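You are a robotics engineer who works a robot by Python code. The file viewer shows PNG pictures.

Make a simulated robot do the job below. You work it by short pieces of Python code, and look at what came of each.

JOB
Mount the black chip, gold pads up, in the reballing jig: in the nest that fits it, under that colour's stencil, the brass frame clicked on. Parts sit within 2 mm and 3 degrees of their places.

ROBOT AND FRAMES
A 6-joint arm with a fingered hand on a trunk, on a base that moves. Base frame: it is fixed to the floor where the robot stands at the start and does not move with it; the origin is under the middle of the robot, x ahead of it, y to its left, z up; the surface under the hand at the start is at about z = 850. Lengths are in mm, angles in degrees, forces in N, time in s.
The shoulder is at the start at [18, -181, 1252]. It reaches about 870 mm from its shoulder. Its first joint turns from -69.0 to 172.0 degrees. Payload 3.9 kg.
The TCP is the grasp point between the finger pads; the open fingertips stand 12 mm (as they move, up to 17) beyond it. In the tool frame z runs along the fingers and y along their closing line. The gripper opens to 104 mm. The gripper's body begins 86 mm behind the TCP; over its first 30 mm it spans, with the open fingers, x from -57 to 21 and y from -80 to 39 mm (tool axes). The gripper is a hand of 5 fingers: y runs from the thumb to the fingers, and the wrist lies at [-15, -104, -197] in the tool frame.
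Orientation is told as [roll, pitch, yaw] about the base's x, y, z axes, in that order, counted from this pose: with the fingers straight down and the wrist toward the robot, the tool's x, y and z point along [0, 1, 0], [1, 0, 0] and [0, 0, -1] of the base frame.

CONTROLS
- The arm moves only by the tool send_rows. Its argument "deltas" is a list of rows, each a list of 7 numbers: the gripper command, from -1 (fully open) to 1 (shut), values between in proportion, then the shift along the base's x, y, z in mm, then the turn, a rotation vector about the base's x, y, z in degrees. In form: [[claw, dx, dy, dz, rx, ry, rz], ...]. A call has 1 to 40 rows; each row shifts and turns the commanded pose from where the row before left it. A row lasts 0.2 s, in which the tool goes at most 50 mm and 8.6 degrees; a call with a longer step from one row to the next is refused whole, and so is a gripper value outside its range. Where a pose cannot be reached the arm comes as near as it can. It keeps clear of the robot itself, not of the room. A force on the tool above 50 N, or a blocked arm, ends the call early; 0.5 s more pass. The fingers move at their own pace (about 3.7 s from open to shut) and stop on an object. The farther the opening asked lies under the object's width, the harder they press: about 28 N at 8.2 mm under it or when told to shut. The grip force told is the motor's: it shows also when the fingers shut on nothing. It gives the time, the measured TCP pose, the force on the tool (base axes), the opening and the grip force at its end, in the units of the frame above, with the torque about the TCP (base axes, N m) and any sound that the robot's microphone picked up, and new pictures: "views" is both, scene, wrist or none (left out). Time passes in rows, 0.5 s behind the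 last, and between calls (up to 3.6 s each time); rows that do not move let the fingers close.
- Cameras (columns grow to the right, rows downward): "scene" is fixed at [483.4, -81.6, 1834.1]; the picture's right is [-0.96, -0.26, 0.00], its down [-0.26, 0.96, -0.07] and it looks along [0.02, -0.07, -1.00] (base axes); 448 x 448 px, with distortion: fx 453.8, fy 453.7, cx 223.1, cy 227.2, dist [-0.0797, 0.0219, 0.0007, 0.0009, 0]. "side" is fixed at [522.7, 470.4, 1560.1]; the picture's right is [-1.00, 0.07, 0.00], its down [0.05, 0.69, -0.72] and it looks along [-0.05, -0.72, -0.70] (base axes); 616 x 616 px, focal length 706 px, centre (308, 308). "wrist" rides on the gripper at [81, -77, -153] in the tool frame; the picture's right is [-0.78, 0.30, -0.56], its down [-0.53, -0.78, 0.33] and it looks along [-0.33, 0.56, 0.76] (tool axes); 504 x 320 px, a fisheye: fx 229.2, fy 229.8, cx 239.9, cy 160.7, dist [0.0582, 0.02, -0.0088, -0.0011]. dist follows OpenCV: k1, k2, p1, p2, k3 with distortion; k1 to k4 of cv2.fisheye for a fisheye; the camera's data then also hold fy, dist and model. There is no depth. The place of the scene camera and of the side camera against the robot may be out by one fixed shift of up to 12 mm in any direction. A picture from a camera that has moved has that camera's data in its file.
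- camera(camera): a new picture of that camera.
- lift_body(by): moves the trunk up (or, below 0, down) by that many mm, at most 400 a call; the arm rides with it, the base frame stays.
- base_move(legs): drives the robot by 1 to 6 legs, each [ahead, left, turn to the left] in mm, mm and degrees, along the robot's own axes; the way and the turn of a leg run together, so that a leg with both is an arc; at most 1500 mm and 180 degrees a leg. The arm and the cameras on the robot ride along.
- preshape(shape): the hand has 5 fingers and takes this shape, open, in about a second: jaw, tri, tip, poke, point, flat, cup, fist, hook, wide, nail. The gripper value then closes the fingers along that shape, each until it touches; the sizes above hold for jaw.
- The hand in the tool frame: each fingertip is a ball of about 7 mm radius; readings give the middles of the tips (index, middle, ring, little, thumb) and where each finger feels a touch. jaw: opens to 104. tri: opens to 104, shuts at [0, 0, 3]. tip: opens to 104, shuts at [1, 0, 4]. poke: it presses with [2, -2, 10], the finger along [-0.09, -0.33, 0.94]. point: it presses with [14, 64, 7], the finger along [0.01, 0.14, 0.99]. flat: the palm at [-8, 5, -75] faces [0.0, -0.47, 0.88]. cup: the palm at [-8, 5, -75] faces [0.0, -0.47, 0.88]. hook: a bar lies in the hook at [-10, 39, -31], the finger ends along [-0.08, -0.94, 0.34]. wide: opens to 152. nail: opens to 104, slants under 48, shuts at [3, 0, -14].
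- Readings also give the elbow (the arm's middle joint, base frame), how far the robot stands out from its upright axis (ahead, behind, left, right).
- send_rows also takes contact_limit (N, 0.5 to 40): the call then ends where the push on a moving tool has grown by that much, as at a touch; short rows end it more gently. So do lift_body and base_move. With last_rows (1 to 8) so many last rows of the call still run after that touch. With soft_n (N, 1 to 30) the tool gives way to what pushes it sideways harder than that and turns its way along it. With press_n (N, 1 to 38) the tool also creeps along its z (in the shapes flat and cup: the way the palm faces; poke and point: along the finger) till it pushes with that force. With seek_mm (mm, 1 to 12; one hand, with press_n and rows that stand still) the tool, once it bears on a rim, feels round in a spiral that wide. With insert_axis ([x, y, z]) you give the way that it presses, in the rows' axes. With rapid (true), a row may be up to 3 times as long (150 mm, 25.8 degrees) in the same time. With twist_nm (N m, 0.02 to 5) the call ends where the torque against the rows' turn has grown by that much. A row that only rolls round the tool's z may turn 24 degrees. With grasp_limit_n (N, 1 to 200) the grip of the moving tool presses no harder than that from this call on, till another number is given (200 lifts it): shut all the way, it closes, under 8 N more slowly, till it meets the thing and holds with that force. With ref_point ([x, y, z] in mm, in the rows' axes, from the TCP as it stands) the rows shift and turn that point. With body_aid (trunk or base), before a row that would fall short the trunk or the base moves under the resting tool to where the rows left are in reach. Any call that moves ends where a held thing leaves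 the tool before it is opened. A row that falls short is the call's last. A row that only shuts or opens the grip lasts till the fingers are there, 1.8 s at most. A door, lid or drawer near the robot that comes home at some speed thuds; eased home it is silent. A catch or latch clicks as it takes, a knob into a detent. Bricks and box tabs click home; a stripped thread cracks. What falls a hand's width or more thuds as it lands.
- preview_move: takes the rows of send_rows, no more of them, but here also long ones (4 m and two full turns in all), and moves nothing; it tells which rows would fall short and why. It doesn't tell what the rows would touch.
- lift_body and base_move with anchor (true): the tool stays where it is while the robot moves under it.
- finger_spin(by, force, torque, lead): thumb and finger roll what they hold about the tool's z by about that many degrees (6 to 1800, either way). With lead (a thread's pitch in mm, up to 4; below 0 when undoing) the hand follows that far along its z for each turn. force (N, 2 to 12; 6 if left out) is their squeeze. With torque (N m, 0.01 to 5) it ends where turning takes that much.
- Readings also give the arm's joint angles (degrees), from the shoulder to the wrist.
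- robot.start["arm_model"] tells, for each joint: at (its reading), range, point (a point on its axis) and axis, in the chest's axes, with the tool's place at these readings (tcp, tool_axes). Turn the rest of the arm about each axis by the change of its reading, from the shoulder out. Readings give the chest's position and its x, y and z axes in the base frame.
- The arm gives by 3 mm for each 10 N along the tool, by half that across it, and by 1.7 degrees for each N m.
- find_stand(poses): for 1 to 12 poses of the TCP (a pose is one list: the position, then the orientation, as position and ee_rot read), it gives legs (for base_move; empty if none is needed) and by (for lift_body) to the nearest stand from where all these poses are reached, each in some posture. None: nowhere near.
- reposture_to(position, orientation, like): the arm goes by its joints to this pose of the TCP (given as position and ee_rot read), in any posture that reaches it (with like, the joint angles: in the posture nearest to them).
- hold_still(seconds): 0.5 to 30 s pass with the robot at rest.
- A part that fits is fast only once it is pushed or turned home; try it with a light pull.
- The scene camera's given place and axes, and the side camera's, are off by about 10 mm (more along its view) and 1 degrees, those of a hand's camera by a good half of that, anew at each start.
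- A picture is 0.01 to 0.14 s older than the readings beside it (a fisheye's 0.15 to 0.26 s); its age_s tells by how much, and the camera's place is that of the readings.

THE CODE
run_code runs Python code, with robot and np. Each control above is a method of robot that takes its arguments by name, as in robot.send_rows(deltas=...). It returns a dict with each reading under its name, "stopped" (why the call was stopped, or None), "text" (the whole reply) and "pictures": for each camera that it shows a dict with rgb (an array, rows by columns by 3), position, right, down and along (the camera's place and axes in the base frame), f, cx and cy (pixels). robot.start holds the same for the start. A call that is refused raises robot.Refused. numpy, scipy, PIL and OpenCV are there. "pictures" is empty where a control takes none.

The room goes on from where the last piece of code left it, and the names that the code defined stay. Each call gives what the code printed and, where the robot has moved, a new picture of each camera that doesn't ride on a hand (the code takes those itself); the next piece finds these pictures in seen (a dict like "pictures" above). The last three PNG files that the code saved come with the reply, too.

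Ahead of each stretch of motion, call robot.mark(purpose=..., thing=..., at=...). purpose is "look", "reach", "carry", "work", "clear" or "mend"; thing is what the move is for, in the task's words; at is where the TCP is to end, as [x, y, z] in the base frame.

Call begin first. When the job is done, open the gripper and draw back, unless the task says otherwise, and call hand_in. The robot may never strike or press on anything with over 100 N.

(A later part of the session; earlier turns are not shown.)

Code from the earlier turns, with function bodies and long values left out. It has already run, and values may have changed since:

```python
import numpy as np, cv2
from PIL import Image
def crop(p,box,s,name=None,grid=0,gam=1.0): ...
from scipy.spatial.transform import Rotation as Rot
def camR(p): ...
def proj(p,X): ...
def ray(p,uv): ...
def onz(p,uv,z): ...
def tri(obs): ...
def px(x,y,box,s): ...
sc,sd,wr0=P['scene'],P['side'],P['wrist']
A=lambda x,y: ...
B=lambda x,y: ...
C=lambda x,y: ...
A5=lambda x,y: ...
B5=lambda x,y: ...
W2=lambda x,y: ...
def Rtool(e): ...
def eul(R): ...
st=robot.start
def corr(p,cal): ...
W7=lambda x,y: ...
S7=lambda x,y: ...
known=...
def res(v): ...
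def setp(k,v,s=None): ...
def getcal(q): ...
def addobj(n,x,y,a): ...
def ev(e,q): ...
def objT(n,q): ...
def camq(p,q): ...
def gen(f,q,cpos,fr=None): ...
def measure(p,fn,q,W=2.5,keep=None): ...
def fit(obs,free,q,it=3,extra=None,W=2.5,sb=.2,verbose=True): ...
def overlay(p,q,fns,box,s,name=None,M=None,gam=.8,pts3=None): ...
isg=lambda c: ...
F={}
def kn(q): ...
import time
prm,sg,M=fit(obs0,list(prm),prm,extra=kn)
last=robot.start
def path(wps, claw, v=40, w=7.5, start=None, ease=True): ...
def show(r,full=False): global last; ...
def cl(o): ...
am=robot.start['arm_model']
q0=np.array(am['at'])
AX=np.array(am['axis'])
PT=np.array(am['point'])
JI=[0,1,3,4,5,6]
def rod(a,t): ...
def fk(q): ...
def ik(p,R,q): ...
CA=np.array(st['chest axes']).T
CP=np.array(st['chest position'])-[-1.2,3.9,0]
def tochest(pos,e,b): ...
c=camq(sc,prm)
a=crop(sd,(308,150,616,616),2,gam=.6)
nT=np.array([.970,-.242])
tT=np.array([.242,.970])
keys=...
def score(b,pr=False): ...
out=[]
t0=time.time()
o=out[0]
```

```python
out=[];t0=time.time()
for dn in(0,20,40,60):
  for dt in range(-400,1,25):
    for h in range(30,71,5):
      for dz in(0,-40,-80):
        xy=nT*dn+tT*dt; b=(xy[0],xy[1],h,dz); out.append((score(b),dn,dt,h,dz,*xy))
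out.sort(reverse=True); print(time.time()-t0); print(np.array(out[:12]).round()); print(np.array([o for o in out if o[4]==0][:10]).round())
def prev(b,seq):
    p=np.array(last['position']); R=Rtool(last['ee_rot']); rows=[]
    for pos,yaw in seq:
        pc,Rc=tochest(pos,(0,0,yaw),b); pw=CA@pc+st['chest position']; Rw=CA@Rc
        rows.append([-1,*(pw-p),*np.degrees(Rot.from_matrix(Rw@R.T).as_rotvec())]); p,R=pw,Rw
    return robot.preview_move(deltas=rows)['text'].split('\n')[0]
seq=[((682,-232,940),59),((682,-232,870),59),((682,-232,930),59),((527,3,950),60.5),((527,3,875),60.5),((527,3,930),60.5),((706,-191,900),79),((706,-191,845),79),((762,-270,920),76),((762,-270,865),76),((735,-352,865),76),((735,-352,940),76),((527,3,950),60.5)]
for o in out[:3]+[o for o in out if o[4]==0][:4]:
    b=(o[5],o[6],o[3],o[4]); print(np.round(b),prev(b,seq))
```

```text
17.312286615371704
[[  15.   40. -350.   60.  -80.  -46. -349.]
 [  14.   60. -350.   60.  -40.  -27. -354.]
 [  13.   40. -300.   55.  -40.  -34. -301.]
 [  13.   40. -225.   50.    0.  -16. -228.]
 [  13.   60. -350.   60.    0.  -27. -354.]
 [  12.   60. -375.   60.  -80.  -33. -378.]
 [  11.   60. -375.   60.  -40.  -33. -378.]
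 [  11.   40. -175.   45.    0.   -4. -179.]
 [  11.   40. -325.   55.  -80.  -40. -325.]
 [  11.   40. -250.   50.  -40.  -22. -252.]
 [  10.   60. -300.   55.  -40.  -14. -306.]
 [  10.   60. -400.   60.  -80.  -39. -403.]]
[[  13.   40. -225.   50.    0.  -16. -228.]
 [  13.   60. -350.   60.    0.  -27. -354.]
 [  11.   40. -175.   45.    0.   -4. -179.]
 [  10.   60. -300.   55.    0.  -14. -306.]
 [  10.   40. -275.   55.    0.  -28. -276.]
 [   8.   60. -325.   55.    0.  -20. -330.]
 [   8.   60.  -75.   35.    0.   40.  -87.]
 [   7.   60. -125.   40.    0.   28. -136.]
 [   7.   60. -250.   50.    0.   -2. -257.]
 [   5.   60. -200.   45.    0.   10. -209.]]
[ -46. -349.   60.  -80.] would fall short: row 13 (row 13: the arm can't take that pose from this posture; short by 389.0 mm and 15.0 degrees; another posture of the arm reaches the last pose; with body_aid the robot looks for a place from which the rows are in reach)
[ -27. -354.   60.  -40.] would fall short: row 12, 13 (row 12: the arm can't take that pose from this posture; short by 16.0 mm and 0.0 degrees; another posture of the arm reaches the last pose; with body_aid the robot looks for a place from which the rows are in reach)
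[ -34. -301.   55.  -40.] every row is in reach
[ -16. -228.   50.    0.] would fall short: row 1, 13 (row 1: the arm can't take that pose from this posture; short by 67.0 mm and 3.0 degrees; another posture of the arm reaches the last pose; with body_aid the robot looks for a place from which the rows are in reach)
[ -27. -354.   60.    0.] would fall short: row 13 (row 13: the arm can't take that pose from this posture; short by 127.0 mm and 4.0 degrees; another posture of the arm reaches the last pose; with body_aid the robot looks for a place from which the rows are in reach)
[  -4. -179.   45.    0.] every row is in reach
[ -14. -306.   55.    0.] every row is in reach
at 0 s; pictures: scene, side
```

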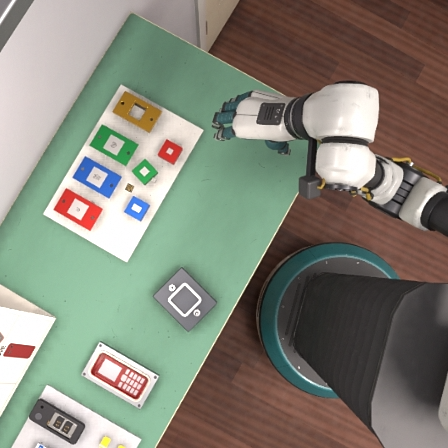

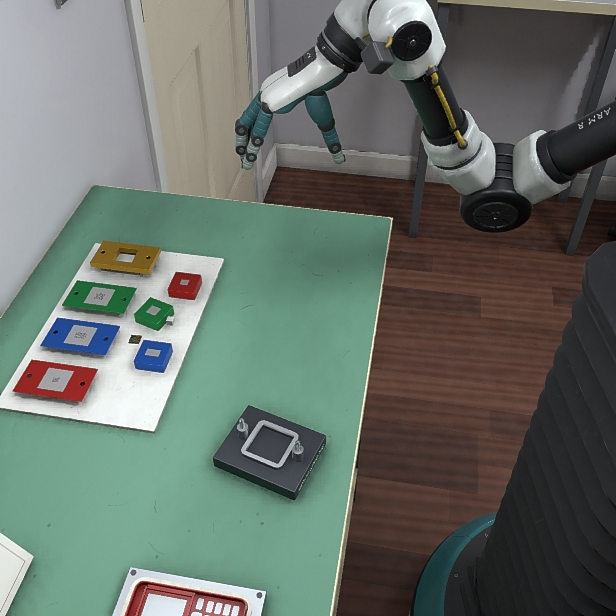

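```python
def sub(seq,n=3):
    o=[seq[0]]
    for (a,ya),(b,yb) in zip(seq,seq[1:]):
        n=int(np.ceil(np.linalg.norm(np.subtract(a,b))/70))
        for k in range(1,n+1): o.append((np.array(a)+np.subtract(b,a)*k/n,ya+(yb-ya)*k/n))
    return o
for b in[(-16,-228,50,0),(-4,-179,45,0),(-10,-215,48,0),(-20,-290,55,0)]:
    print(b,score(b,True)); print(prev(b,sub([((540,-100,1040),b[2])]+seq)))
    print([round(score(np.add(b,d))) for d in[(12,0,0,0),(-12,0,0,0),(0,15,0,0),(0,-15,0,0),(0,0,2,0),(0,0,-2,0)]])
```

```text
nest [ -0.  63.   0.  90.  70. -52. -11.] 0.0 [  68. -473. -148.] 1104
nestup [ -8.  80.   0.  96.  81. -45.  -4.] 0.2 [  60. -504.  -60.] 1192
jig [ 20.  11.   0. 104.  17. -85.  -6.] 0.0 [ 176. -243. -294.] 958
jigup [ 23.  12.   0. 108.  18. -92.  -4.] 0.0 [ 194. -248. -284.] 968
chip [ 27.  47.   0.  64.  69. -72. -50.] 0.0 [ 167. -419. -187.] 1065
sten [ 46.  50.   0.  35.  68. -76. -69.] 0.2 [ 212. -432. -125.] 1127
frame [ 20.  64.   0.  51.  91. -72. -66.] 0.0 [ 117. -475. -125.] 1127
frameup [ 15.  72.   0.  60.  99. -72. -59.] 0.0 [  94. -492.  -91.] 1161
(-16, -228, 50, 0) 12.653111402709271
would fall short: row 3, 4, 5, 33 (row 3: the arm can't take that pose from this posture; short by 27.0 mm and 1.0 degrees; another posture of the arm reaches the last pose; with body_aid the robot looks for a place from which the rows are in reach)
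[-59, -112, -56, 11, -57, 4]
nest [  1.  62.   0.  90.  72. -54. -17.] 0.2 [  71. -470. -152.] 1100
nestup [ -4.  77.   0.  97.  82. -49. -10.] 0.0 [  63. -500.  -76.] 1176
jig [ 17.  10.   0. 109.  18. -87. -10.] 0.0 [ 161. -235. -302.] 950
jigup [ 20.  11.   0. 113.  19. -95.  -8.] 0.0 [ 181. -240. -292.] 960
chip [ 27.  46.   0.  66.  70. -74. -53.] 0.0 [ 169. -415. -191.] 1061
sten [ 49.  48.   0.  32.  66. -79. -73.] 0.2 [ 225. -425. -120.] 1132
frame [ 28.  60.   0.  47.  86. -78. -71.] 0.0 [ 142. -465. -129.] 1123
frameup [ 23.  67.   0.  57.  92. -79. -63.] 0.0 [ 118. -482. -105.] 1147
(-4, -179, 45, 0) 10.35508191497464
would fall short: row 3, 4, 5, 6 (row 3: the arm can't take that pose from this posture; short by 44.0 mm and 3.0 degrees; another posture of the arm reaches the last pose; with body_aid the robot looks for a place from which the rows are in reach)
[10, -92, 6, 9, -58, -1]
nest [  1.  61.   0.  90.  69. -54. -13.] 0.2 [  72. -468. -156.] 1096
nestup [ -3.  75.   0.  97.  78. -50.  -6.] 0.0 [  63. -498.  -82.] 1170
jig [ 19.   9.   0. 105.  16. -86.  -8.] 0.0 [ 174. -232. -297.] 955
jigup [ 23.  10.   0. 109.  17. -93.  -6.] 0.0 [ 193. -236. -287.] 965
chip [ 27.  46.   0.  66.  69. -73. -51.] 0.0 [ 170. -415. -191.] 1061
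sten [ 45.  49.   0.  37.  67. -77. -69.] 0.1 [ 213. -428. -129.] 1123
frame [ 22.  62.   0.  52.  89. -73. -66.] 0.0 [ 124. -471. -129.] 1123
frameup [ 18.  70.   0.  60.  96. -74. -59.] 0.0 [ 102. -488.  -98.] 1154
(-10, -215, 48, 0) 11.232215443229578
would fall short: row 3, 4, 5 (row 3: the arm can't take that pose from this posture; short by 8.0 mm and 0.0 degrees; another posture of the arm reaches the last pose; with body_aid the robot looks for a place from which the rows are in reach)
[10, -96, 13, 9, -58, 8]
nest [  0.  62.   0.  90.  65. -52.  -5.] 0.3 [  70. -469. -155.] 1097
nestup [ -6.  77.   0.  96.  74. -47.   3.] 0.1 [  61. -500.  -75.] 1177
jig [ 24.  10.   0.  97.  14. -82.  -4.] 0.0 [ 199. -239. -283.] 969
jigup [ 27.  11.   0. 101.  14. -89.  -2.] 0.0 [ 215. -243. -273.] 979
chip [ 27.  47.   0.  64.  67. -69. -46.] 0.0 [ 168. -419. -187.] 1065
sten [ 39.  52.   0.  42.  70. -73. -61.] 0.0 [ 192. -438. -137.] 1115
frame [ 10.  68.   0.  59.  97. -64. -58.] 0.0 [  90. -484. -115.] 1137
frameup [  3.  78.   0.  66. 107. -61. -53.] 0.1 [  72. -502.  -65.] 1187
(-20, -290, 55, 0) 12.499682215274225
would fall short: row 28, 29, 32, 33 (row 28: the arm can't take that pose from this posture; short by 11.0 mm and 0.0 degrees; another posture of the arm reaches the last pose; with body_aid the robot looks for a place from which the rows are in reach)
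[-60, -103, -56, 11, -57, 9]
at 0 s; pictures: scene, side
```

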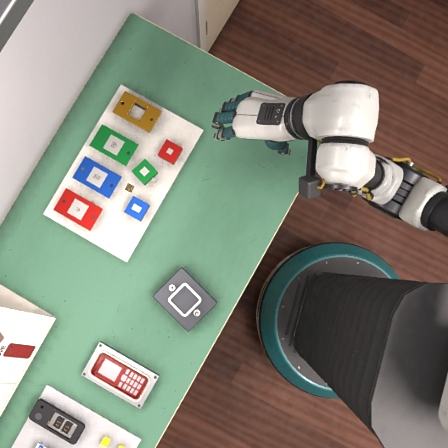

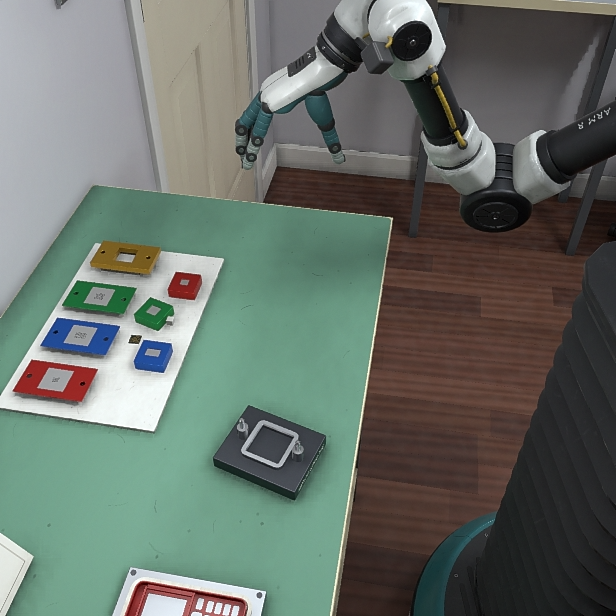

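```python
def smin(q):
    pp,RR,ax,pt=fk(q); J=np.vstack([np.cross(ax,pp-pt).T,200*ax.T]); return np.linalg.svd(J)[1][-1]*np.sign(np.linalg.det(J))
sgn=np.sign(smin(q0)); print(smin(q0))
keys=[('sten',(762,-270,865),76),('jig',(527,3,875),60.5),('frameup',(735,-352,915),76),('nestup',(682,-232,925),58.8),('jigup',(527,3,935),60.5),('mid',(630,-150,925),59.5),('mid2',(680,-260,925),74),('nest',(682,-232,872),58.8),('chip',(706,-191,845),79),('frame',(735,-352,870),76)]
def score(b,pr=False):
    m=99
    for nm,pos,yaw in keys:
        q,e,pt=ik(*tochest(pos,(0,0,yaw),b),[35,25,0,80,40,-85,-35]); s_=smin(q)*sgn
        mm=min(q[1]+18,q[3]-5,150-q[3],125+q[5],20+(1252+b[3]+pt[2][2]-930)/3,s_)-(e>1)*100
        if pr: print(nm,q.round(),round(e,1),round(s_,1),pt[2].round(),round(1252+b[3]+pt[2][2]))
        m=min(m,mm)
        if m<5 and not pr: break
    return m
out=[];t0=time.time()
for dn in(-20,0,20,40,60,80):
  for dt in range(-400,151,25):
    for h in range(0,66,5):
      for dz in(50,0,-60,-120):
        xy=nT*dn+tT*dt; b=(xy[0],xy[1],h,dz)
        if np.linalg.norm(tochest((760,-390,1065),(0,0,0),b)[0]-PT[1])>720: continue
        out.append((score(b),dn,dt,h,dz,*xy))
out.sort(reverse=True); print(time.time()-t0); print(np.array(out[:14]).round()); print(np.array([o for o in out if o[4]==0][:10]).round())
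o=out[0]; score((o[5],o[6],o[3],o[4]),True);score((-10,-215,48,0),True)
```

```text
-49.26919623838923
45.318573236465454
[[  26.   60. -300.   55.    0.  -14. -306.]
 [  25.   80. -350.   60.   50.   -7. -359.]
 [  24.   80. -375.   60.    0.  -13. -383.]
 [  24.   80.  -50.   35.   50.   66.  -68.]
 [  23.   80. -400.   60.  -60.  -19. -407.]
 [  23.   60. -250.   50.    0.   -2. -257.]
 [  23.   80. -400.   60.    0.  -19. -407.]
 [  22.   60. -150.   45.   50.   22. -160.]
 [  22.   80. -300.   55.   50.    5. -310.]
 [  22.   60. -125.   40.    0.   28. -136.]
 [  22.   60. -350.   55.  -60.  -27. -354.]
 [  22.   60. -350.   60.    0.  -27. -354.]
 [  22.   60. -325.   55.    0.  -20. -330.]
 [  22.   80. -225.   50.   50.   23. -238.]]
[[  26.   60. -300.   55.    0.  -14. -306.]
 [  24.   80. -375.   60.    0.  -13. -383.]
 [  23.   60. -250.   50.    0.   -2. -257.]
 [  23.   80. -400.   60.    0.  -19. -407.]
 [  22.   60. -125.   40.    0.   28. -136.]
 [  22.   60. -350.   60.    0.  -27. -354.]
 [  22.   60. -325.   55.    0.  -20. -330.]
 [  21.   60.  -75.   35.    0.   40.  -87.]
 [  21.   80. -325.   55.    0.   -1. -335.]
 [  21.   60. -200.   45.    0.   10. -209.]]
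sten [ 37.  51.   0.  46.  70. -72. -58.] 0.2 29.9 [ 190. -435. -146.] 1106
jig [ 25.   8.   0.  94.  11. -80.  -4.] 0.0 101.3 [ 205. -223. -283.] 969
frameup [  4.  75.   0.  68. 103. -61. -51.] 0.0 27.8 [  74. -498.  -81.] 1171
nestup [  1.  68.   0.  96.  66. -54.   2.] 0.3 38.5 [  70. -484. -123.] 1129
jigup [ 29.   8.   0.  99.  12. -90.  -3.] 0.0 94.8 [ 226. -227. -269.] 983
mid [ 13.  47.   0. 102.  46. -73.   5.] 0.0 65.3 [ 120. -419. -212.] 1040
mid2 [ -4.  76.   0.  91.  90. -50. -24.] 0.1 27.5 [  64. -500.  -77.] 1175
nest [  3.  58.   0.  91.  61. -55.  -4.] 0.1 56.3 [  78. -460. -170.] 1082
chip [ 27.  45.   0.  65.  65. -70. -44.] 0.0 56.1 [ 174. -411. -192.] 1060
frame [  9.  67.   0.  62.  96. -62. -55.] 0.1 34.4 [  88. -483. -119.] 1133
sten [ 46.  49.   0.  36.  67. -77. -70.] 0.1 17.7 [ 216. -427. -128.] 1124
jig [ 18.   9.   0. 104.  16. -84.  -9.] 0.0 90.9 [ 171. -231. -299.] 953
frameup [ 18.  68.   0.  59.  94. -74. -61.] 0.0 30.2 [ 106. -485. -107.] 1145
nestup [ -2.  72.   0.  96.  76. -51.  -7.] 0.0 32.8 [  65. -492. -102.] 1150
jigup [ 23.  10.   0. 109.  17. -94.  -6.] 0.0 81.2 [ 195. -237. -285.] 967
mid [  8.  53.   0. 106.  55. -68.   1.] 0.0 55.5 [  95. -444. -190.] 1062
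mid2 [ -2.  76.   0.  88.  96. -54. -35.] 0.2 28.8 [  66. -499.  -78.] 1174
nest [  1.  61.   0.  90.  69. -54. -13.] 0.2 52.0 [  72. -468. -156.] 1096
chip [ 27.  46.   0.  66.  69. -73. -51.] 0.0 55.1 [ 170. -415. -191.] 1061
frame [ 22.  62.   0.  51.  89. -73. -66.] 0.0 29.6 [ 125. -471. -130.] 1122
at 0 s; pictures: none, as the robot has not moved
```

```python
views={}
def snap(name,r=None,kinds=('wrist',)):
    o=[]
    for k in kinds:
        rr=robot.camera(camera=k); p=dict(rr['pictures'][k]); p['kind']=k; p['id']=name if k=='wrist' else name+'_'+k
        src=rr if 'position' in rr else last
        p['Rt']=Rtool(src['ee_rot']); p['tcp']=np.array(src['position']); p['tips']=np.array(src.get('fingertips',last['fingertips'])); views[p['id']]=p; o.append(p)
    return o[0] if len(o)==1 else o
robot.mark(purpose='reach',thing='green nest',at=[516,-83,1065])
r=show(robot.base_move(legs=[[-155.5,-275,54.5]]),True)
w1,s1,c1=snap('w1',kinds=('wrist','side','scene'))
print(w1['tcp'],w1['position'])
overlay(w1,prm,F,(0,0,504,320),3,'a.png');
```

```text
time_s: 3.3
position: [515.9, -90.4, 1065.3]
ee_rot: [0.2, 0.1, 54.0]
wrist_force: [-0.1, 0.7, -0.5]
moment: [0.02, -0.02, 0.02]
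opening: 103.9
finger_force: 0.0
shape: jaw
fingertips: [[6.8, 57.9, 2.8], [-10.2, 59.2, 4.1], [-28.6, 59.6, -0.3], [-42.3, 57.3, -18.6], [0.0, -59.3, 2.1]]
joint angles: [32.9, 22.0, 0.0, 122.7, 24.2, -114.6, 12.8]
elbow: [352.7, -322.0, 1008.1]
trunk travel left (down, up): [-356.0, 101.0]
robot x, y, heading: [-11.3, -309.5, 54.4]
stands out: [560.0, 315.0, 284.0, 374.0]
chest position: [-23.1, -324.1, 1251.8]
chest axes: [[0.5876, 0.8086, -0.0293], [-0.8089, 0.5879, 0.0032], [0.0198, 0.0218, 0.9996]]
[ 515.9  -90.4 1065.3] [ 405.1 -106.7 1219.2]
at 3 s; pictures: scene, side, a.png
```

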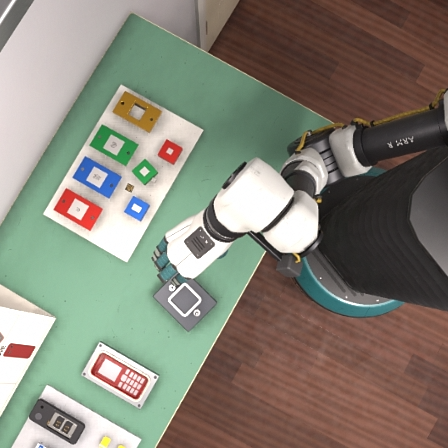

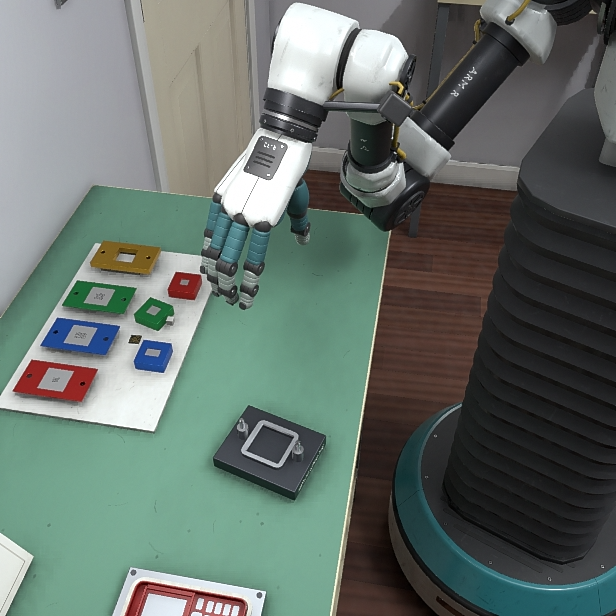

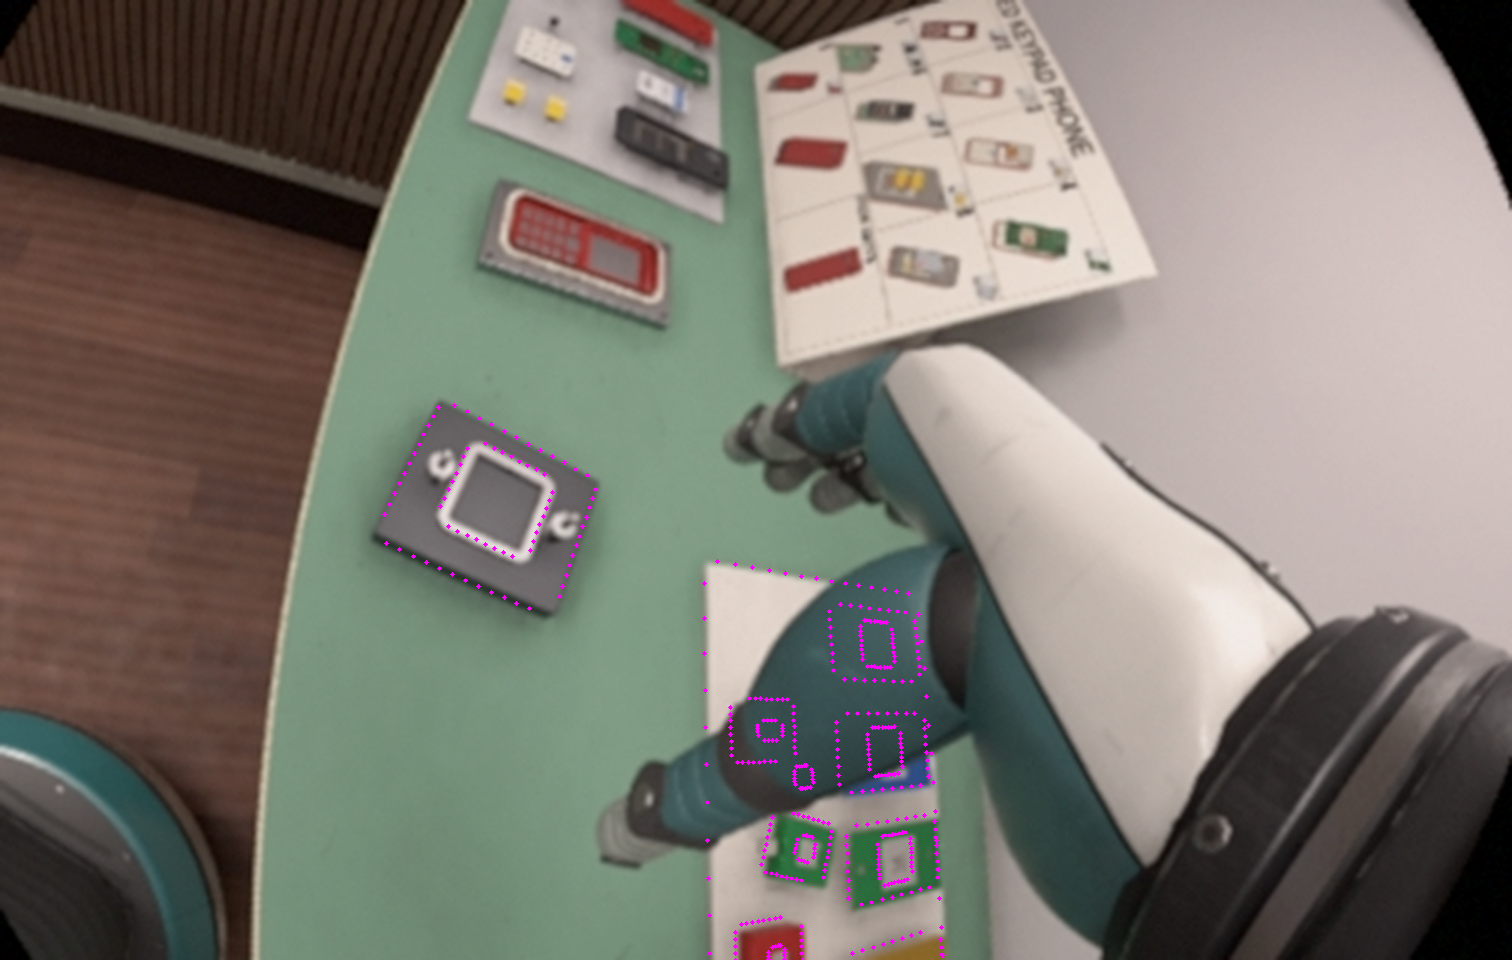

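```python
def go(wps,claw,v=40,w=7.5,check=True,**kw):
    rows=path(wps,claw,v,w)
    if check:
        t=robot.preview_move(deltas=rows)['text']
        if not t.startswith('every row'): print('PREVIEW',t); raise RuntimeError('reach')
    return show(robot.send_rows(deltas=rows,**kw))
def prevw(seq):
    p=np.array(last['position']); R=Rtool(last['ee_rot']); rows=[]
    for pos,yaw in seq:
        Rw=Rtool((0,0,yaw)); rows.append([-1,*(np.array(pos)-p),*np.degrees(Rot.from_matrix(Rw@R.T).as_rotvec())]); p,R=np.array(pos),Rw
    return robot.preview_move(deltas=rows)['text'].split('\n')[0]
print(prevw(sub([(last['position'],54),((682,-232,920),59),((682,-232,870),59),((682,-232,915),59),((527,3,930),60.5),((527,3,875),60.5),((527,3,920),60.5),((706,-191,900),79),((706,-191,845),79),((762,-270,905),76),((762,-270,865),76),((735,-352,865),76),((735,-352,910),76),((527,3,930),60.5)])))
robot.mark(purpose='reach',thing='green nest',at=[680,-231,873])
show(robot.preshape(shape='tri'))
go([((600,-160,960),(0,0,57)),((680,-231,915),(0,0,58.8))],cl(58))
w2,s2,c2=snap('w2',kinds=('wrist','side','scene'))
def tipsw(p): return p['tcp']+p['tips']@p['Rt'].T
overlay(w2,prm,F,(0,0,504,320),3,'a.png',pts3=tipsw(w2)); overlay(s2,prm,['gn'],(70,190,230,380),6,'b.png',pts3=tipsw(s2));
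```

```text
every row is in reach
{'stopped': None, 'time_s': 4.2, 'position': [515.5, -89.9, 1065.5], 'ee_rot': [0.1, 0.1, 54.0], 'wrist_force': [-0.6, -0.8, -0.5], 'moment': [0.01, 0.0, -0.02], 'opening': 102.1, 'finger_force': 0.1, 'shape': 'tri', 'fingertips': [[7.5, 57.7, 2.9], [-9.3, 58.6, 4.6], [-24.9, -8.0, -51.2], [-36.7, -9.3, -54.5], [0.0, -59.3, 2.1]], 'joint angles': [33.0, 21.9, 0.0, 122.7, 24.1, -114.7, 12.8]}
{'stopped': None, 'time_s': 6.9, 'position': [678.4, -230.3, 915.5], 'ee_rot': [0.1, 0.1, 59.1], 'wrist_force': [-0.4, -0.4, -0.7], 'moment': [0.0, 0.02, 0.0], 'opening': 57.0, 'finger_force': 0.0, 'shape': 'tri', 'fingertips': [[9.1, 35.7, 3.6], [-9.3, 35.8, 3.6], [-24.0, -6.7, -55.3], [-36.4, -9.2, -62.3], [-0.6, -36.8, 2.7]], 'joint angles': [3.8, 63.0, 0.0, 96.1, 62.9, -58.0, 0.6], "joints allow a turn about the tool's z of": [130.0, -80.0]}
at 7 s; pictures: scene, side, a.png, b.png
```

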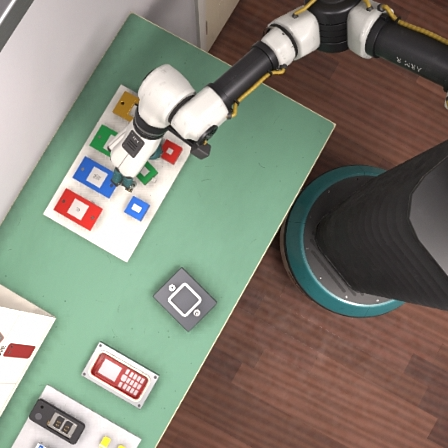

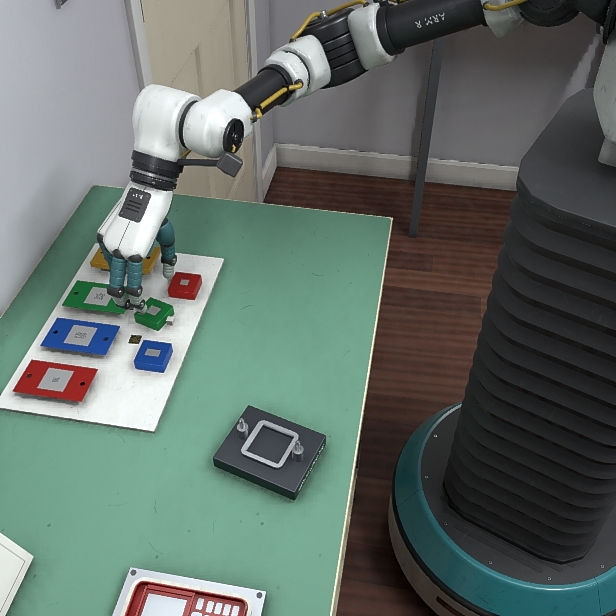

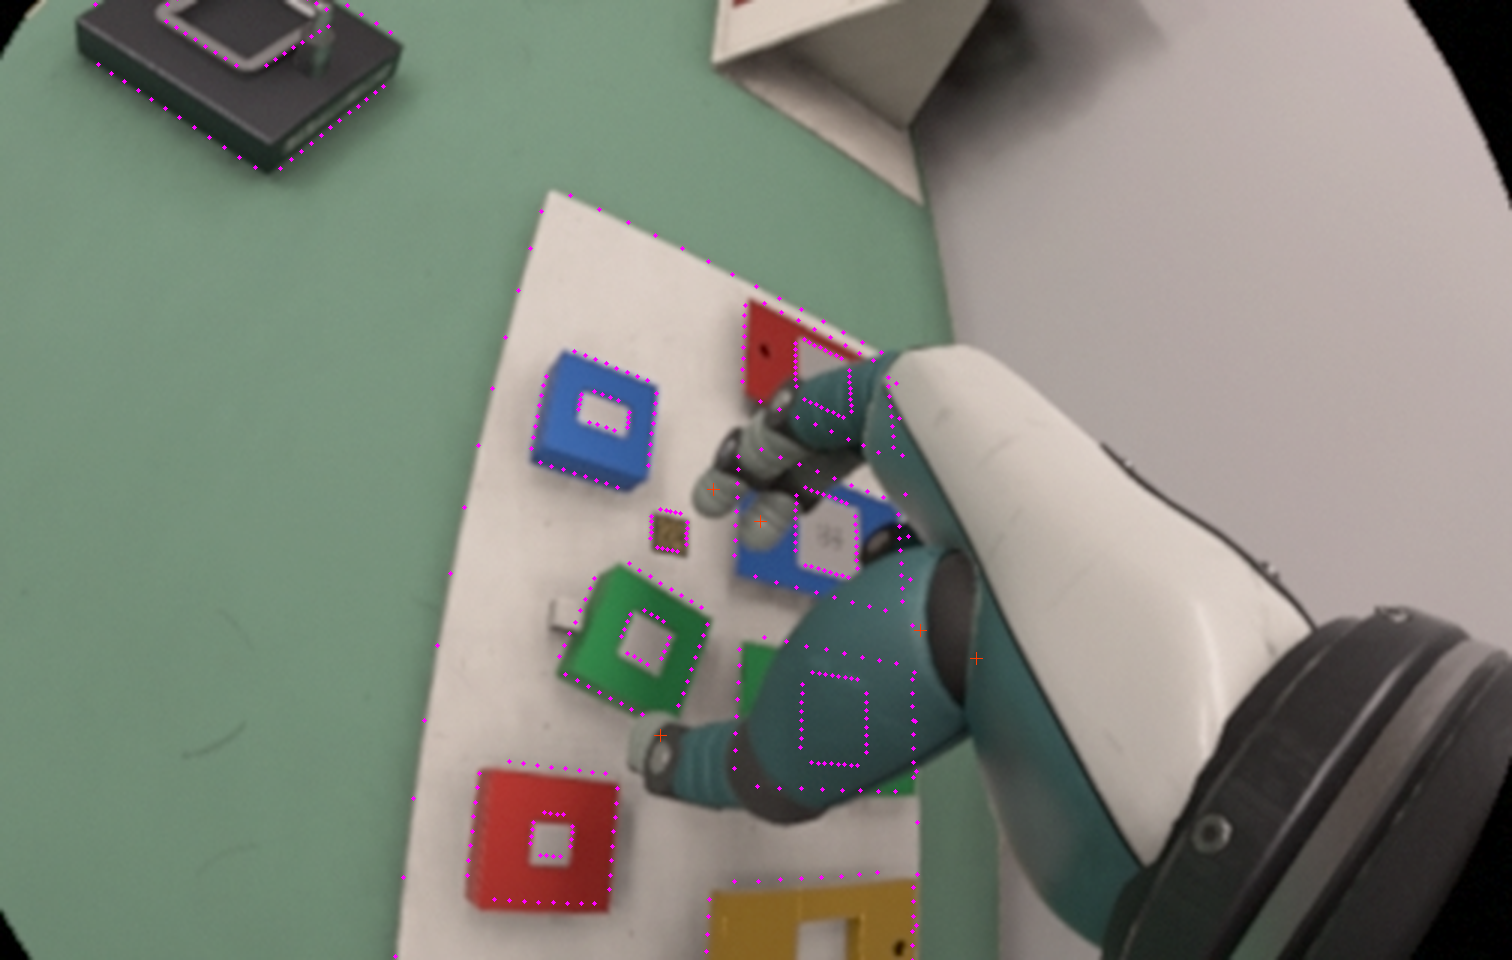

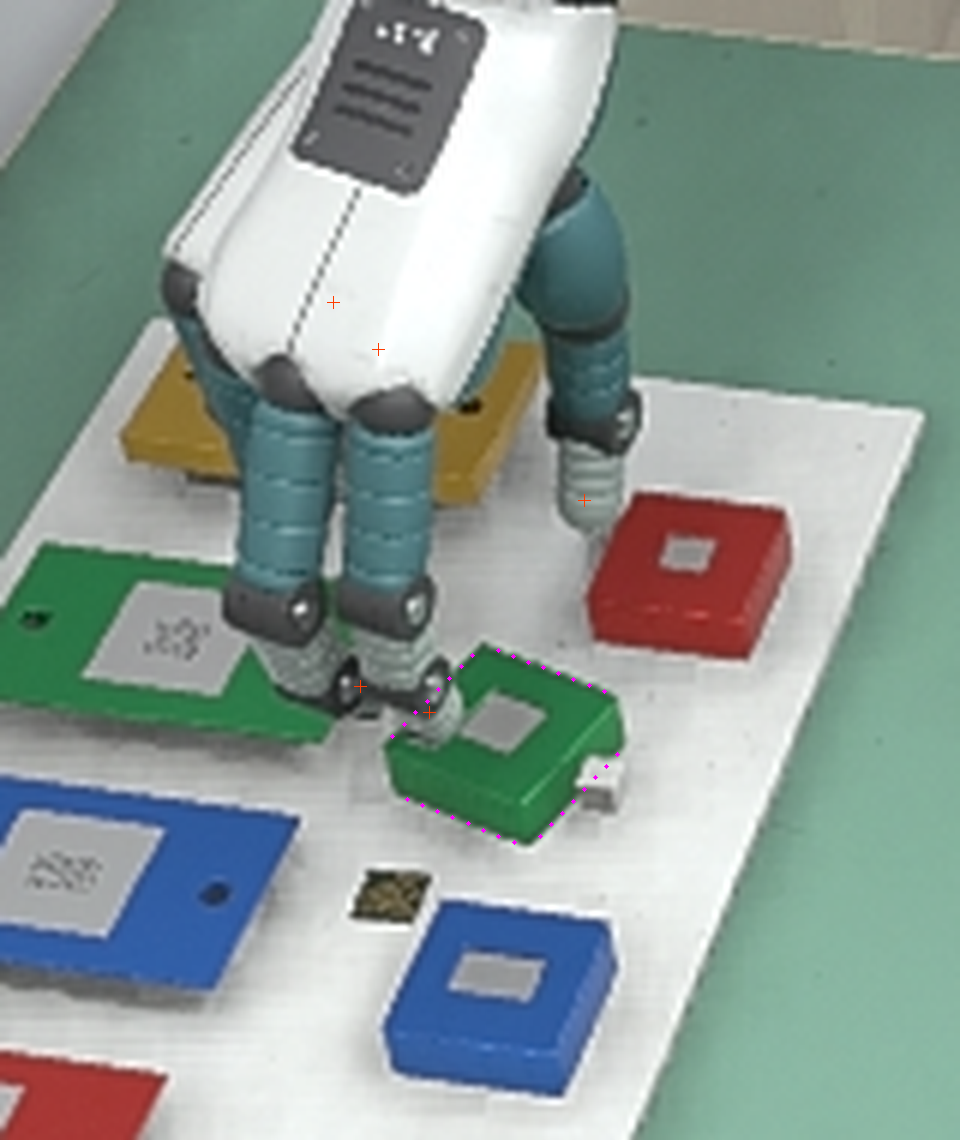

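```python
def polymask(p,polys,s=3,o=(0,0)):
    m=np.zeros(p['rgb'].shape[:2],np.uint8)
    for pl in polys: cv2.fillPoly(m,[(np.array(pl)/s+o).round().astype(np.int32)],1)
    p['mask']=cv2.dilate(m,np.ones((7,7)))>0
body=[(885,350),(970,340),(1310,615),(1400,600),(1512,660),(1512,960),(1100,960),(970,800),(965,730)]
polymask(w1,[body+[(800,810),(640,870),(595,865),(600,810),(650,760),(720,730),(800,600),(920,540),(760,500),(720,450),(750,405)]])
wr0['mask']=w1['mask']; wr0['id']='w0'
polymask(w2,[body+[(790,828),(650,795),(625,760),(640,712),(745,715),(800,600),(860,560),(860,500),(770,555),(690,510),(730,425),(780,385)]])
def addview(p,st_=.5,sr=.12):
    for k in('dx','dy','dz'): setp(p['id']+'.'+k,0,st_)
    for k in('ra','rb','rc'): setp(p['id']+'.'+k,0,sr)
addview(wr0,3,.12); setp('w0.dz',0,.5); setp('w0.rc',0,.5); addview(w1); addview(w2)
W3=lambda x,y:px(x,y,(0,0),3)
ktip=[(w2,w2,0,W3(714,494),.8),(w2,w2,1,W3(761,528),.8),(w2,w2,4,W3(657,738),1.),(w1,w1,0,W3(746,441),1.),(w1,w1,4,W3(628,835),1.5),
(s2,w2,4,px(590,502,(70,190),6),.6),(s2,w2,0,px(432,715,(70,190),6),.6),(sd,wr0,0,known[0][2],.7),(sd,wr0,4,known[1][2],.7)]
def toolq(p,q):
    k=p['id']
    if k+'.dx' not in q: return p['Rt'],p['tcp']
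    return Rot.from_rotvec(np.radians([q[k+'.ra'],q[k+'.rb'],q[k+'.rc']])).as_matrix()@p['Rt'],p['tcp']+[q[k+'.dx'],q[k+'.dy'],q[k+'.dz']]
def kn(q):
    r=[]
    for p,pv,i,uv,s in ktip:
        R,t=toolq(pv,q); r.append((proj(camq(p,q),t+R@pv['tips'][i])[0]-uv)/s)
    return np.concatenate(r)
wr0['tips']=np.array(st['fingertips'])
lum=lambda c:c.mean(1); grey=lambda c:(c.max(1)<1.3*c.min(1))
F['tr']['ci']=lambda c:grey(c)&(lum(c)>150); F['tr']['co']=lambda c:(c[:,1]>1.12*c[:,0])
for o in('gs','bs','rs','gn','rn','bn'): F[o]['co']=lambda c:grey(c)&(lum(c)>120)
F['p1']=dict(o='jg',t='circ',cx='pd',r='rs',z='hs',W=1.8); F['p2']=dict(F['p1'],cx=lambda q:-q['pd'])
F['jri']=dict(o='jg',t='r',l='ri',w='ri',z='hi',e=.7,W=1.8); setp('hi',3,2); setp('hr',5,2); setp('ro',53,3); setp('hj',18,3); setp('zj',870,5)
base_f=['gn','gnp','rn','rnp','bn','bnp','gs','gsq','bs','bsq','rs','rsq','ch','fr','tr']
obs1=[(p,f) for p in(sc,sd,wr0,w1,w2) for f in base_f]+[(p,f) for p in(sc,sd,wr0,w1) for f in('jro','jri')]+[(sc,'jg'),(w1,'jg'),(sd,'jg',[0,1,3]),(wr0,'jg')]
t0=time.time()
prm,sg,M=fit(obs1,list(prm),prm,it=1,W=4.5,extra=kn,verbose=False)
prm,sg,M=fit(obs1,list(prm),prm,it=3,extra=kn); print(time.time()-t0)
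def pp(keys=None): print(' '.join('%s=%.2f(%.2f)'%(k,prm[k],sg.get(k,0)) for k in keys or prm))
pp(); print(kn(prm))
overlay(w2,prm,F,(140,90,320,320),5,'a.png',M,pts3=tipsw(w2)); overlay(w1,prm,['jg','jro','jri','p1','p2'],(115,125,210,215),10,'b.png',M);overlay(sd,prm,['jg','jro','jri','p1','p2'],(205,395,335,505),8,'c.png',M);
```

```text
scene/gn:n32,0.14,b-0.10 scene/gnp:n16,0.09,b0.02 scene/rn:n32,0.11,b0.03 scene/rnp:n16,0.10,b-0.01 scene/bn:n32,0.10,b-0.11 scene/bnp:n16,0.09,b-0.14 scene/gs:n32,0.11,b-0.02 scene/gsq:n32,0.07,b-0.01 scene/bs:n32,0.08,b-0.04 scene/bsq:n32,0.05,b-0.00 scene/rs:n32,0.12,b-0.03 scene/rsq:n32,0.06,b-0.01 scene/ch:n20,0.08,b-0.12 scene/fr:n32,0.21,b-0.26 scene/tr:n51,0.10,b0.06 side/gn:n29,0.12,b-0.06 side/gnp:n16,0.08,b0.07 side/rn:n32,0.10,b-0.02 side/rnp:n16,0.10,b0.04 side/bn:n32,0.14,b-0.06 side/bnp:n16,0.12,b0.11 side/gs:n24,0.19,b0.13 side/gsq:n32,0.11,b-0.04 side/bs:n24,0.14,b0.13 side/bsq:n32,0.12,b-0.04 side/rs:n24,0.18,b0.18 side/rsq:n32,0.12,b-0.08 side/ch:n20,0.09,b0.07 side/fr:n32,0.24,b-0.25 side/tr:n47,0.14,b-0.02 w0/gn:n30,0.12,b0.07 w0/gnp:n16,0.06,b-0.06 w0/rn:n29,0.10,b0.06 w0/rnp:n16,0.09,b-0.18 w0/bn:n32,0.12,b0.00 w0/bnp:n16,0.06,b-0.09 w0/gs:n10,0.14,b0.11 w0/gsq:n32,0.10,b-0.13 w0/bs:n24,0.31,b0.20 w0/bsq:n32,0.10,b-0.16 w0/rs:n25,0.32,b0.21 w0/rsq:n32,0.22,b-0.12 w0/ch:n20,0.08,b0.12 w0/fr:n24,0.29,b0.14 w0/tr:n37,0.16,b-0.19 w1/gn:n13,0.12,b0.10 w1/gnp:n16,0.11,b-0.08 w1/rn:n13,0.10,b0.15 w1/gs:n15,0.09,b0.06 w1/gsq:n32,0.07,b-0.13 w1/bs:n5,0.09,b0.12 w1/fr:n6,0.16,b0.16 w1/tr:n13,0.08,b-0.10 w2/gn:n16,0.05,b-0.07 w2/gnp:n16,0.09,b0.08 w2/rn:n18,0.09,b-0.12 w2/rnp:n16,0.06,b0.06 w2/bn:n31,0.12,b-0.11 w2/bnp:n16,0.08,b0.11 w2/rs:n14,0.18,b0.14 w2/rsq:n10,0.11,b-0.13 w2/ch:n19,0.11,b-0.05 w2/fr:n15,0.10,b0.07 w2/tr:n25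,0.12,b0.07 scene/jro:n32,0.31,b-0.08 scene/jri:n32,0.16,b-0.00 side/jro:n32,0.15,b0.09 side/jri:n32,0.16,b0.28 w0/jro:n27,0.14,b-0.14 w0/jri:n32,0.16,b0.09 w1/jro:n32,0.23,b-0.06 w1/jri:n32,0.09,b-0.03 scene/jg:n48,0.55,b0.39 w1/jg:n36,0.19,b-0.62 side/jg:n36,0.35,b0.02 w0/jg:n25,0.21,b-0.18
30.807308673858643
c0=8.90(2.68) c1=-6.52(2.60) c2=-18.48(2.31) c3=-0.73(0.15) c4=1.16(0.16) c5=0.20(0.18) c6=-4.79(2.26) c7=11.20(1.83) c8=-1.38(1.84) c9=0.09(0.05) c10=0.16(0.07) c11=-0.06(0.18) c12=-4.06(0.62) c13=2.77(0.60) c14=1.10(0.72) c15=-0.42(0.09) c16=0.11(0.09) c17=-0.07(0.19) zt=858.15(0.78) hn=14.79(0.13) wn=38.96(0.21) zs=869.14(0.77) ls=91.59(0.36) ws=53.26(0.31) sq=34.48(0.26) zf=875.54(0.84) tf=14.11(0.57) lf=87.50(0.53) wf=51.37(0.52) zj=872.19(0.88) hj=19.71(0.95) lj=105.22(0.48) wj=83.02(0.60) pd=36.00(4.00) hs=16.70(4.00) rs=6.50(4.00) pg=15.90(0.31) pr=12.00(0.30) pbl=19.05(0.36) pbw=12.34(0.38) cl=14.58(0.37) cw=14.69(0.37) hc=1.33(0.25) rh=2.70(4.00) lt=327.81(0.90) wt=208.96(0.62) ro=53.26(0.37) hr=5.50(0.42) ri=42.04(0.38) gn.x=682.50(0.70) gn.y=-232.63(0.63) gn.a=-31.28(0.28) rn.x=642.99(0.74) rn.y=-288.55(0.68) rn.a=-14.09(0.27) bn.x=676.60(0.66) bn.y=-153.11(0.59) bn.a=-14.00(0.28) ch.x=705.79(0.70) ch.y=-191.97(0.63) ch.a=-10.01(0.93) gs.x=762.47(0.83) gs.y=-270.59(0.78) gs.a=-13.96(0.24) bs.x=776.94(0.80) bs.y=-194.47(0.74) bs.a=-14.04(0.25) rs.x=795.84(0.84) rs.y=-118.12(0.77) rs.a=-14.01(0.24) fr.x=735.81(0.94) fr.y=-353.44(0.87) fr.a=-13.97(0.25) jg.x=527.47(0.83) jg.y=2.74(0.76) jg.a=-29.42(0.19) tr.x=728.63(0.75) tr.y=-222.14(0.69) tr.a=76.07(0.19) w0.dx=-1.16(0.78) w0.dy=-1.37(0.86) w0.dz=0.53(0.45) w0.ra=0.02(0.09) w0.rb=-0.02(0.09) w0.rc=-0.01(0.09) w1.dx=-0.12(0.46) w1.dy=-0.02(0.46) w1.dz=-0.57(0.50) w1.ra=-0.06(0.10) w1.rb=-0.04(0.09) w1.rc=-0.03(0.09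) w2.dx=0.15(0.47) w2.dy=0.06(0.46) w2.dz=-0.07(0.42) w2.ra=0.06(0.09) w2.rb=0.04(0.09) w2.rc=-0.00(0.09) hi=4.60(0.42)
[-0.63 -0.35 -0.37 -1.22  0.51  1.33 -1.4   0.04 -0.07 -2.43 -1.36  0.76 -0.7   0.51  1.54 -0.89  2.59 -1.63]
at 7 s; pictures: a.png, b.png, c.png
```

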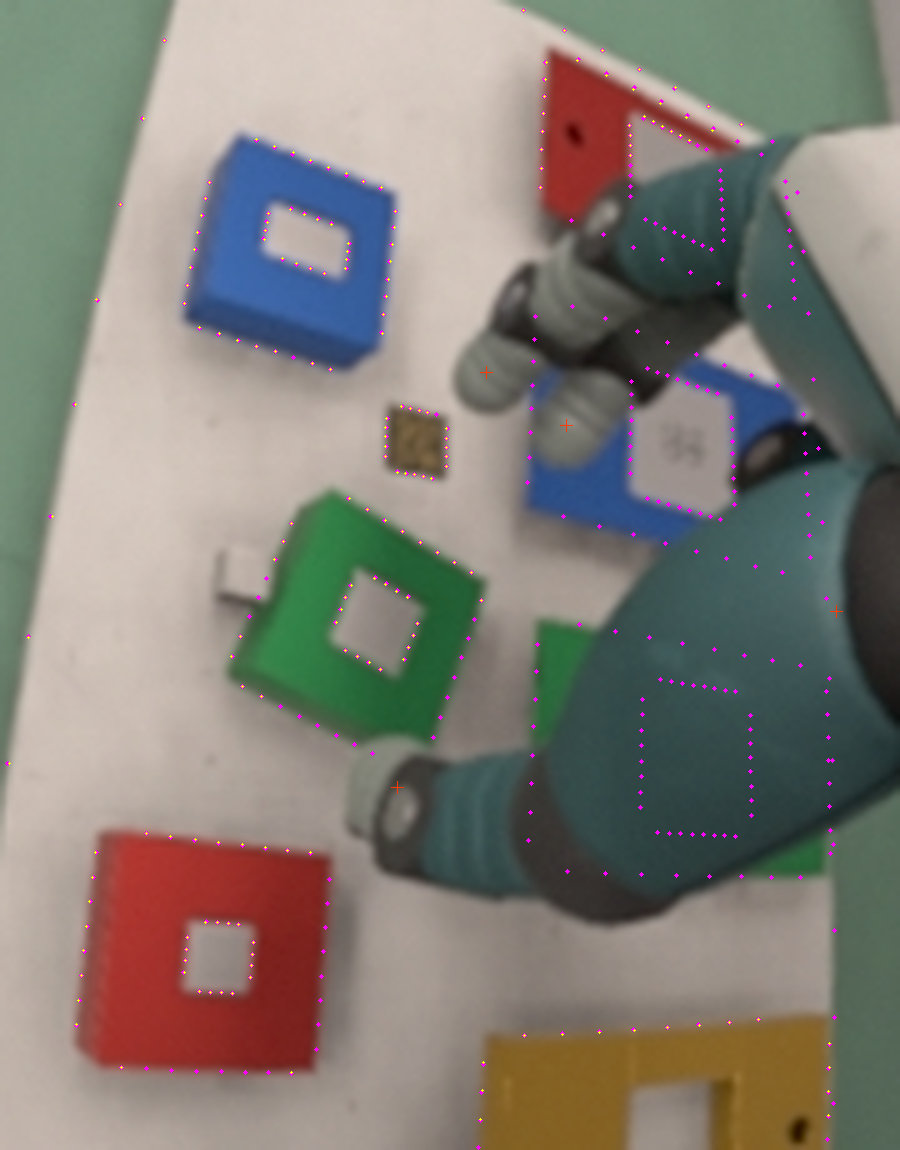

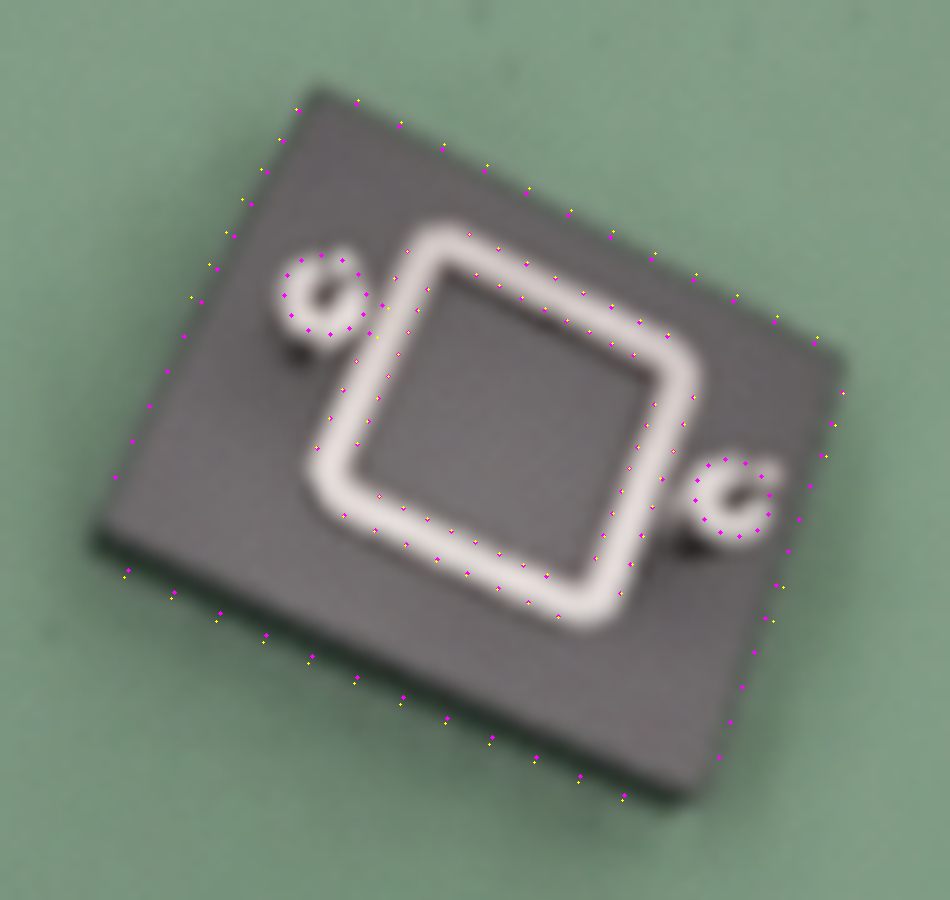

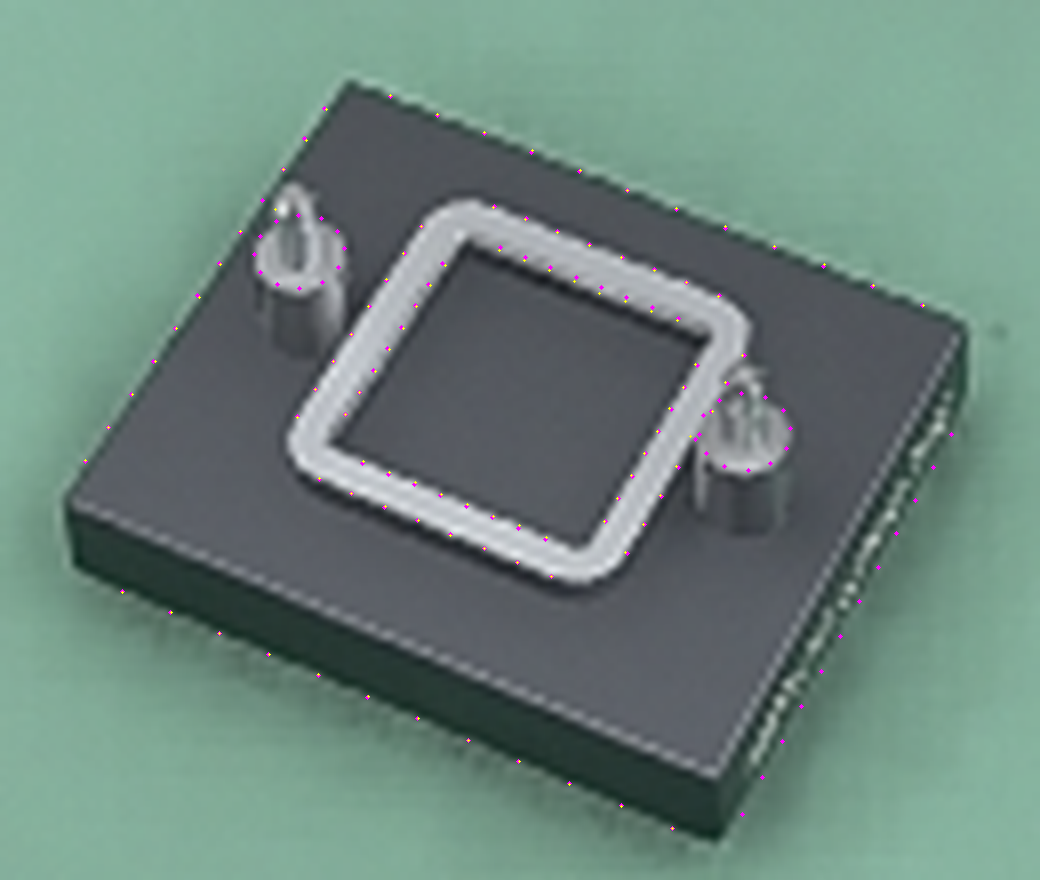

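```python
go([((682.5,-232.6,887),(0,0,58.7))],cl(48.5),v=12)
w3=snap('w3')
overlay(w3,prm,['gn','gnp','rn','rnp','bn','bnp','ch'],(140,90,320,320),5,'a.png',pts3=tipsw(w3));
```

```text
{'stopped': None, 'time_s': 8.6, 'position': [681.1, -233.3, 888.1], 'ee_rot': [-0.1, -0.3, 58.6], 'wrist_force': [0.0, 0.6, -0.1], 'moment': [0.01, -0.03, 0.01], 'opening': 48.2, 'finger_force': 0.0, 'shape': 'tri', 'fingertips': [[7.9, 30.3, 4.2], [-9.1, 31.4, 4.0], [-24.0, -6.7, -55.3], [-36.7, -8.6, -61.0], [-0.7, -31.7, 4.2]], 'joint angles': [4.2, 59.1, 0.0, 92.9, 60.3, -56.8, -2.4], "joints allow a turn about the tool's z of": [160.0, -70.0]}
at 9 s; pictures: scene, side, a.png
```

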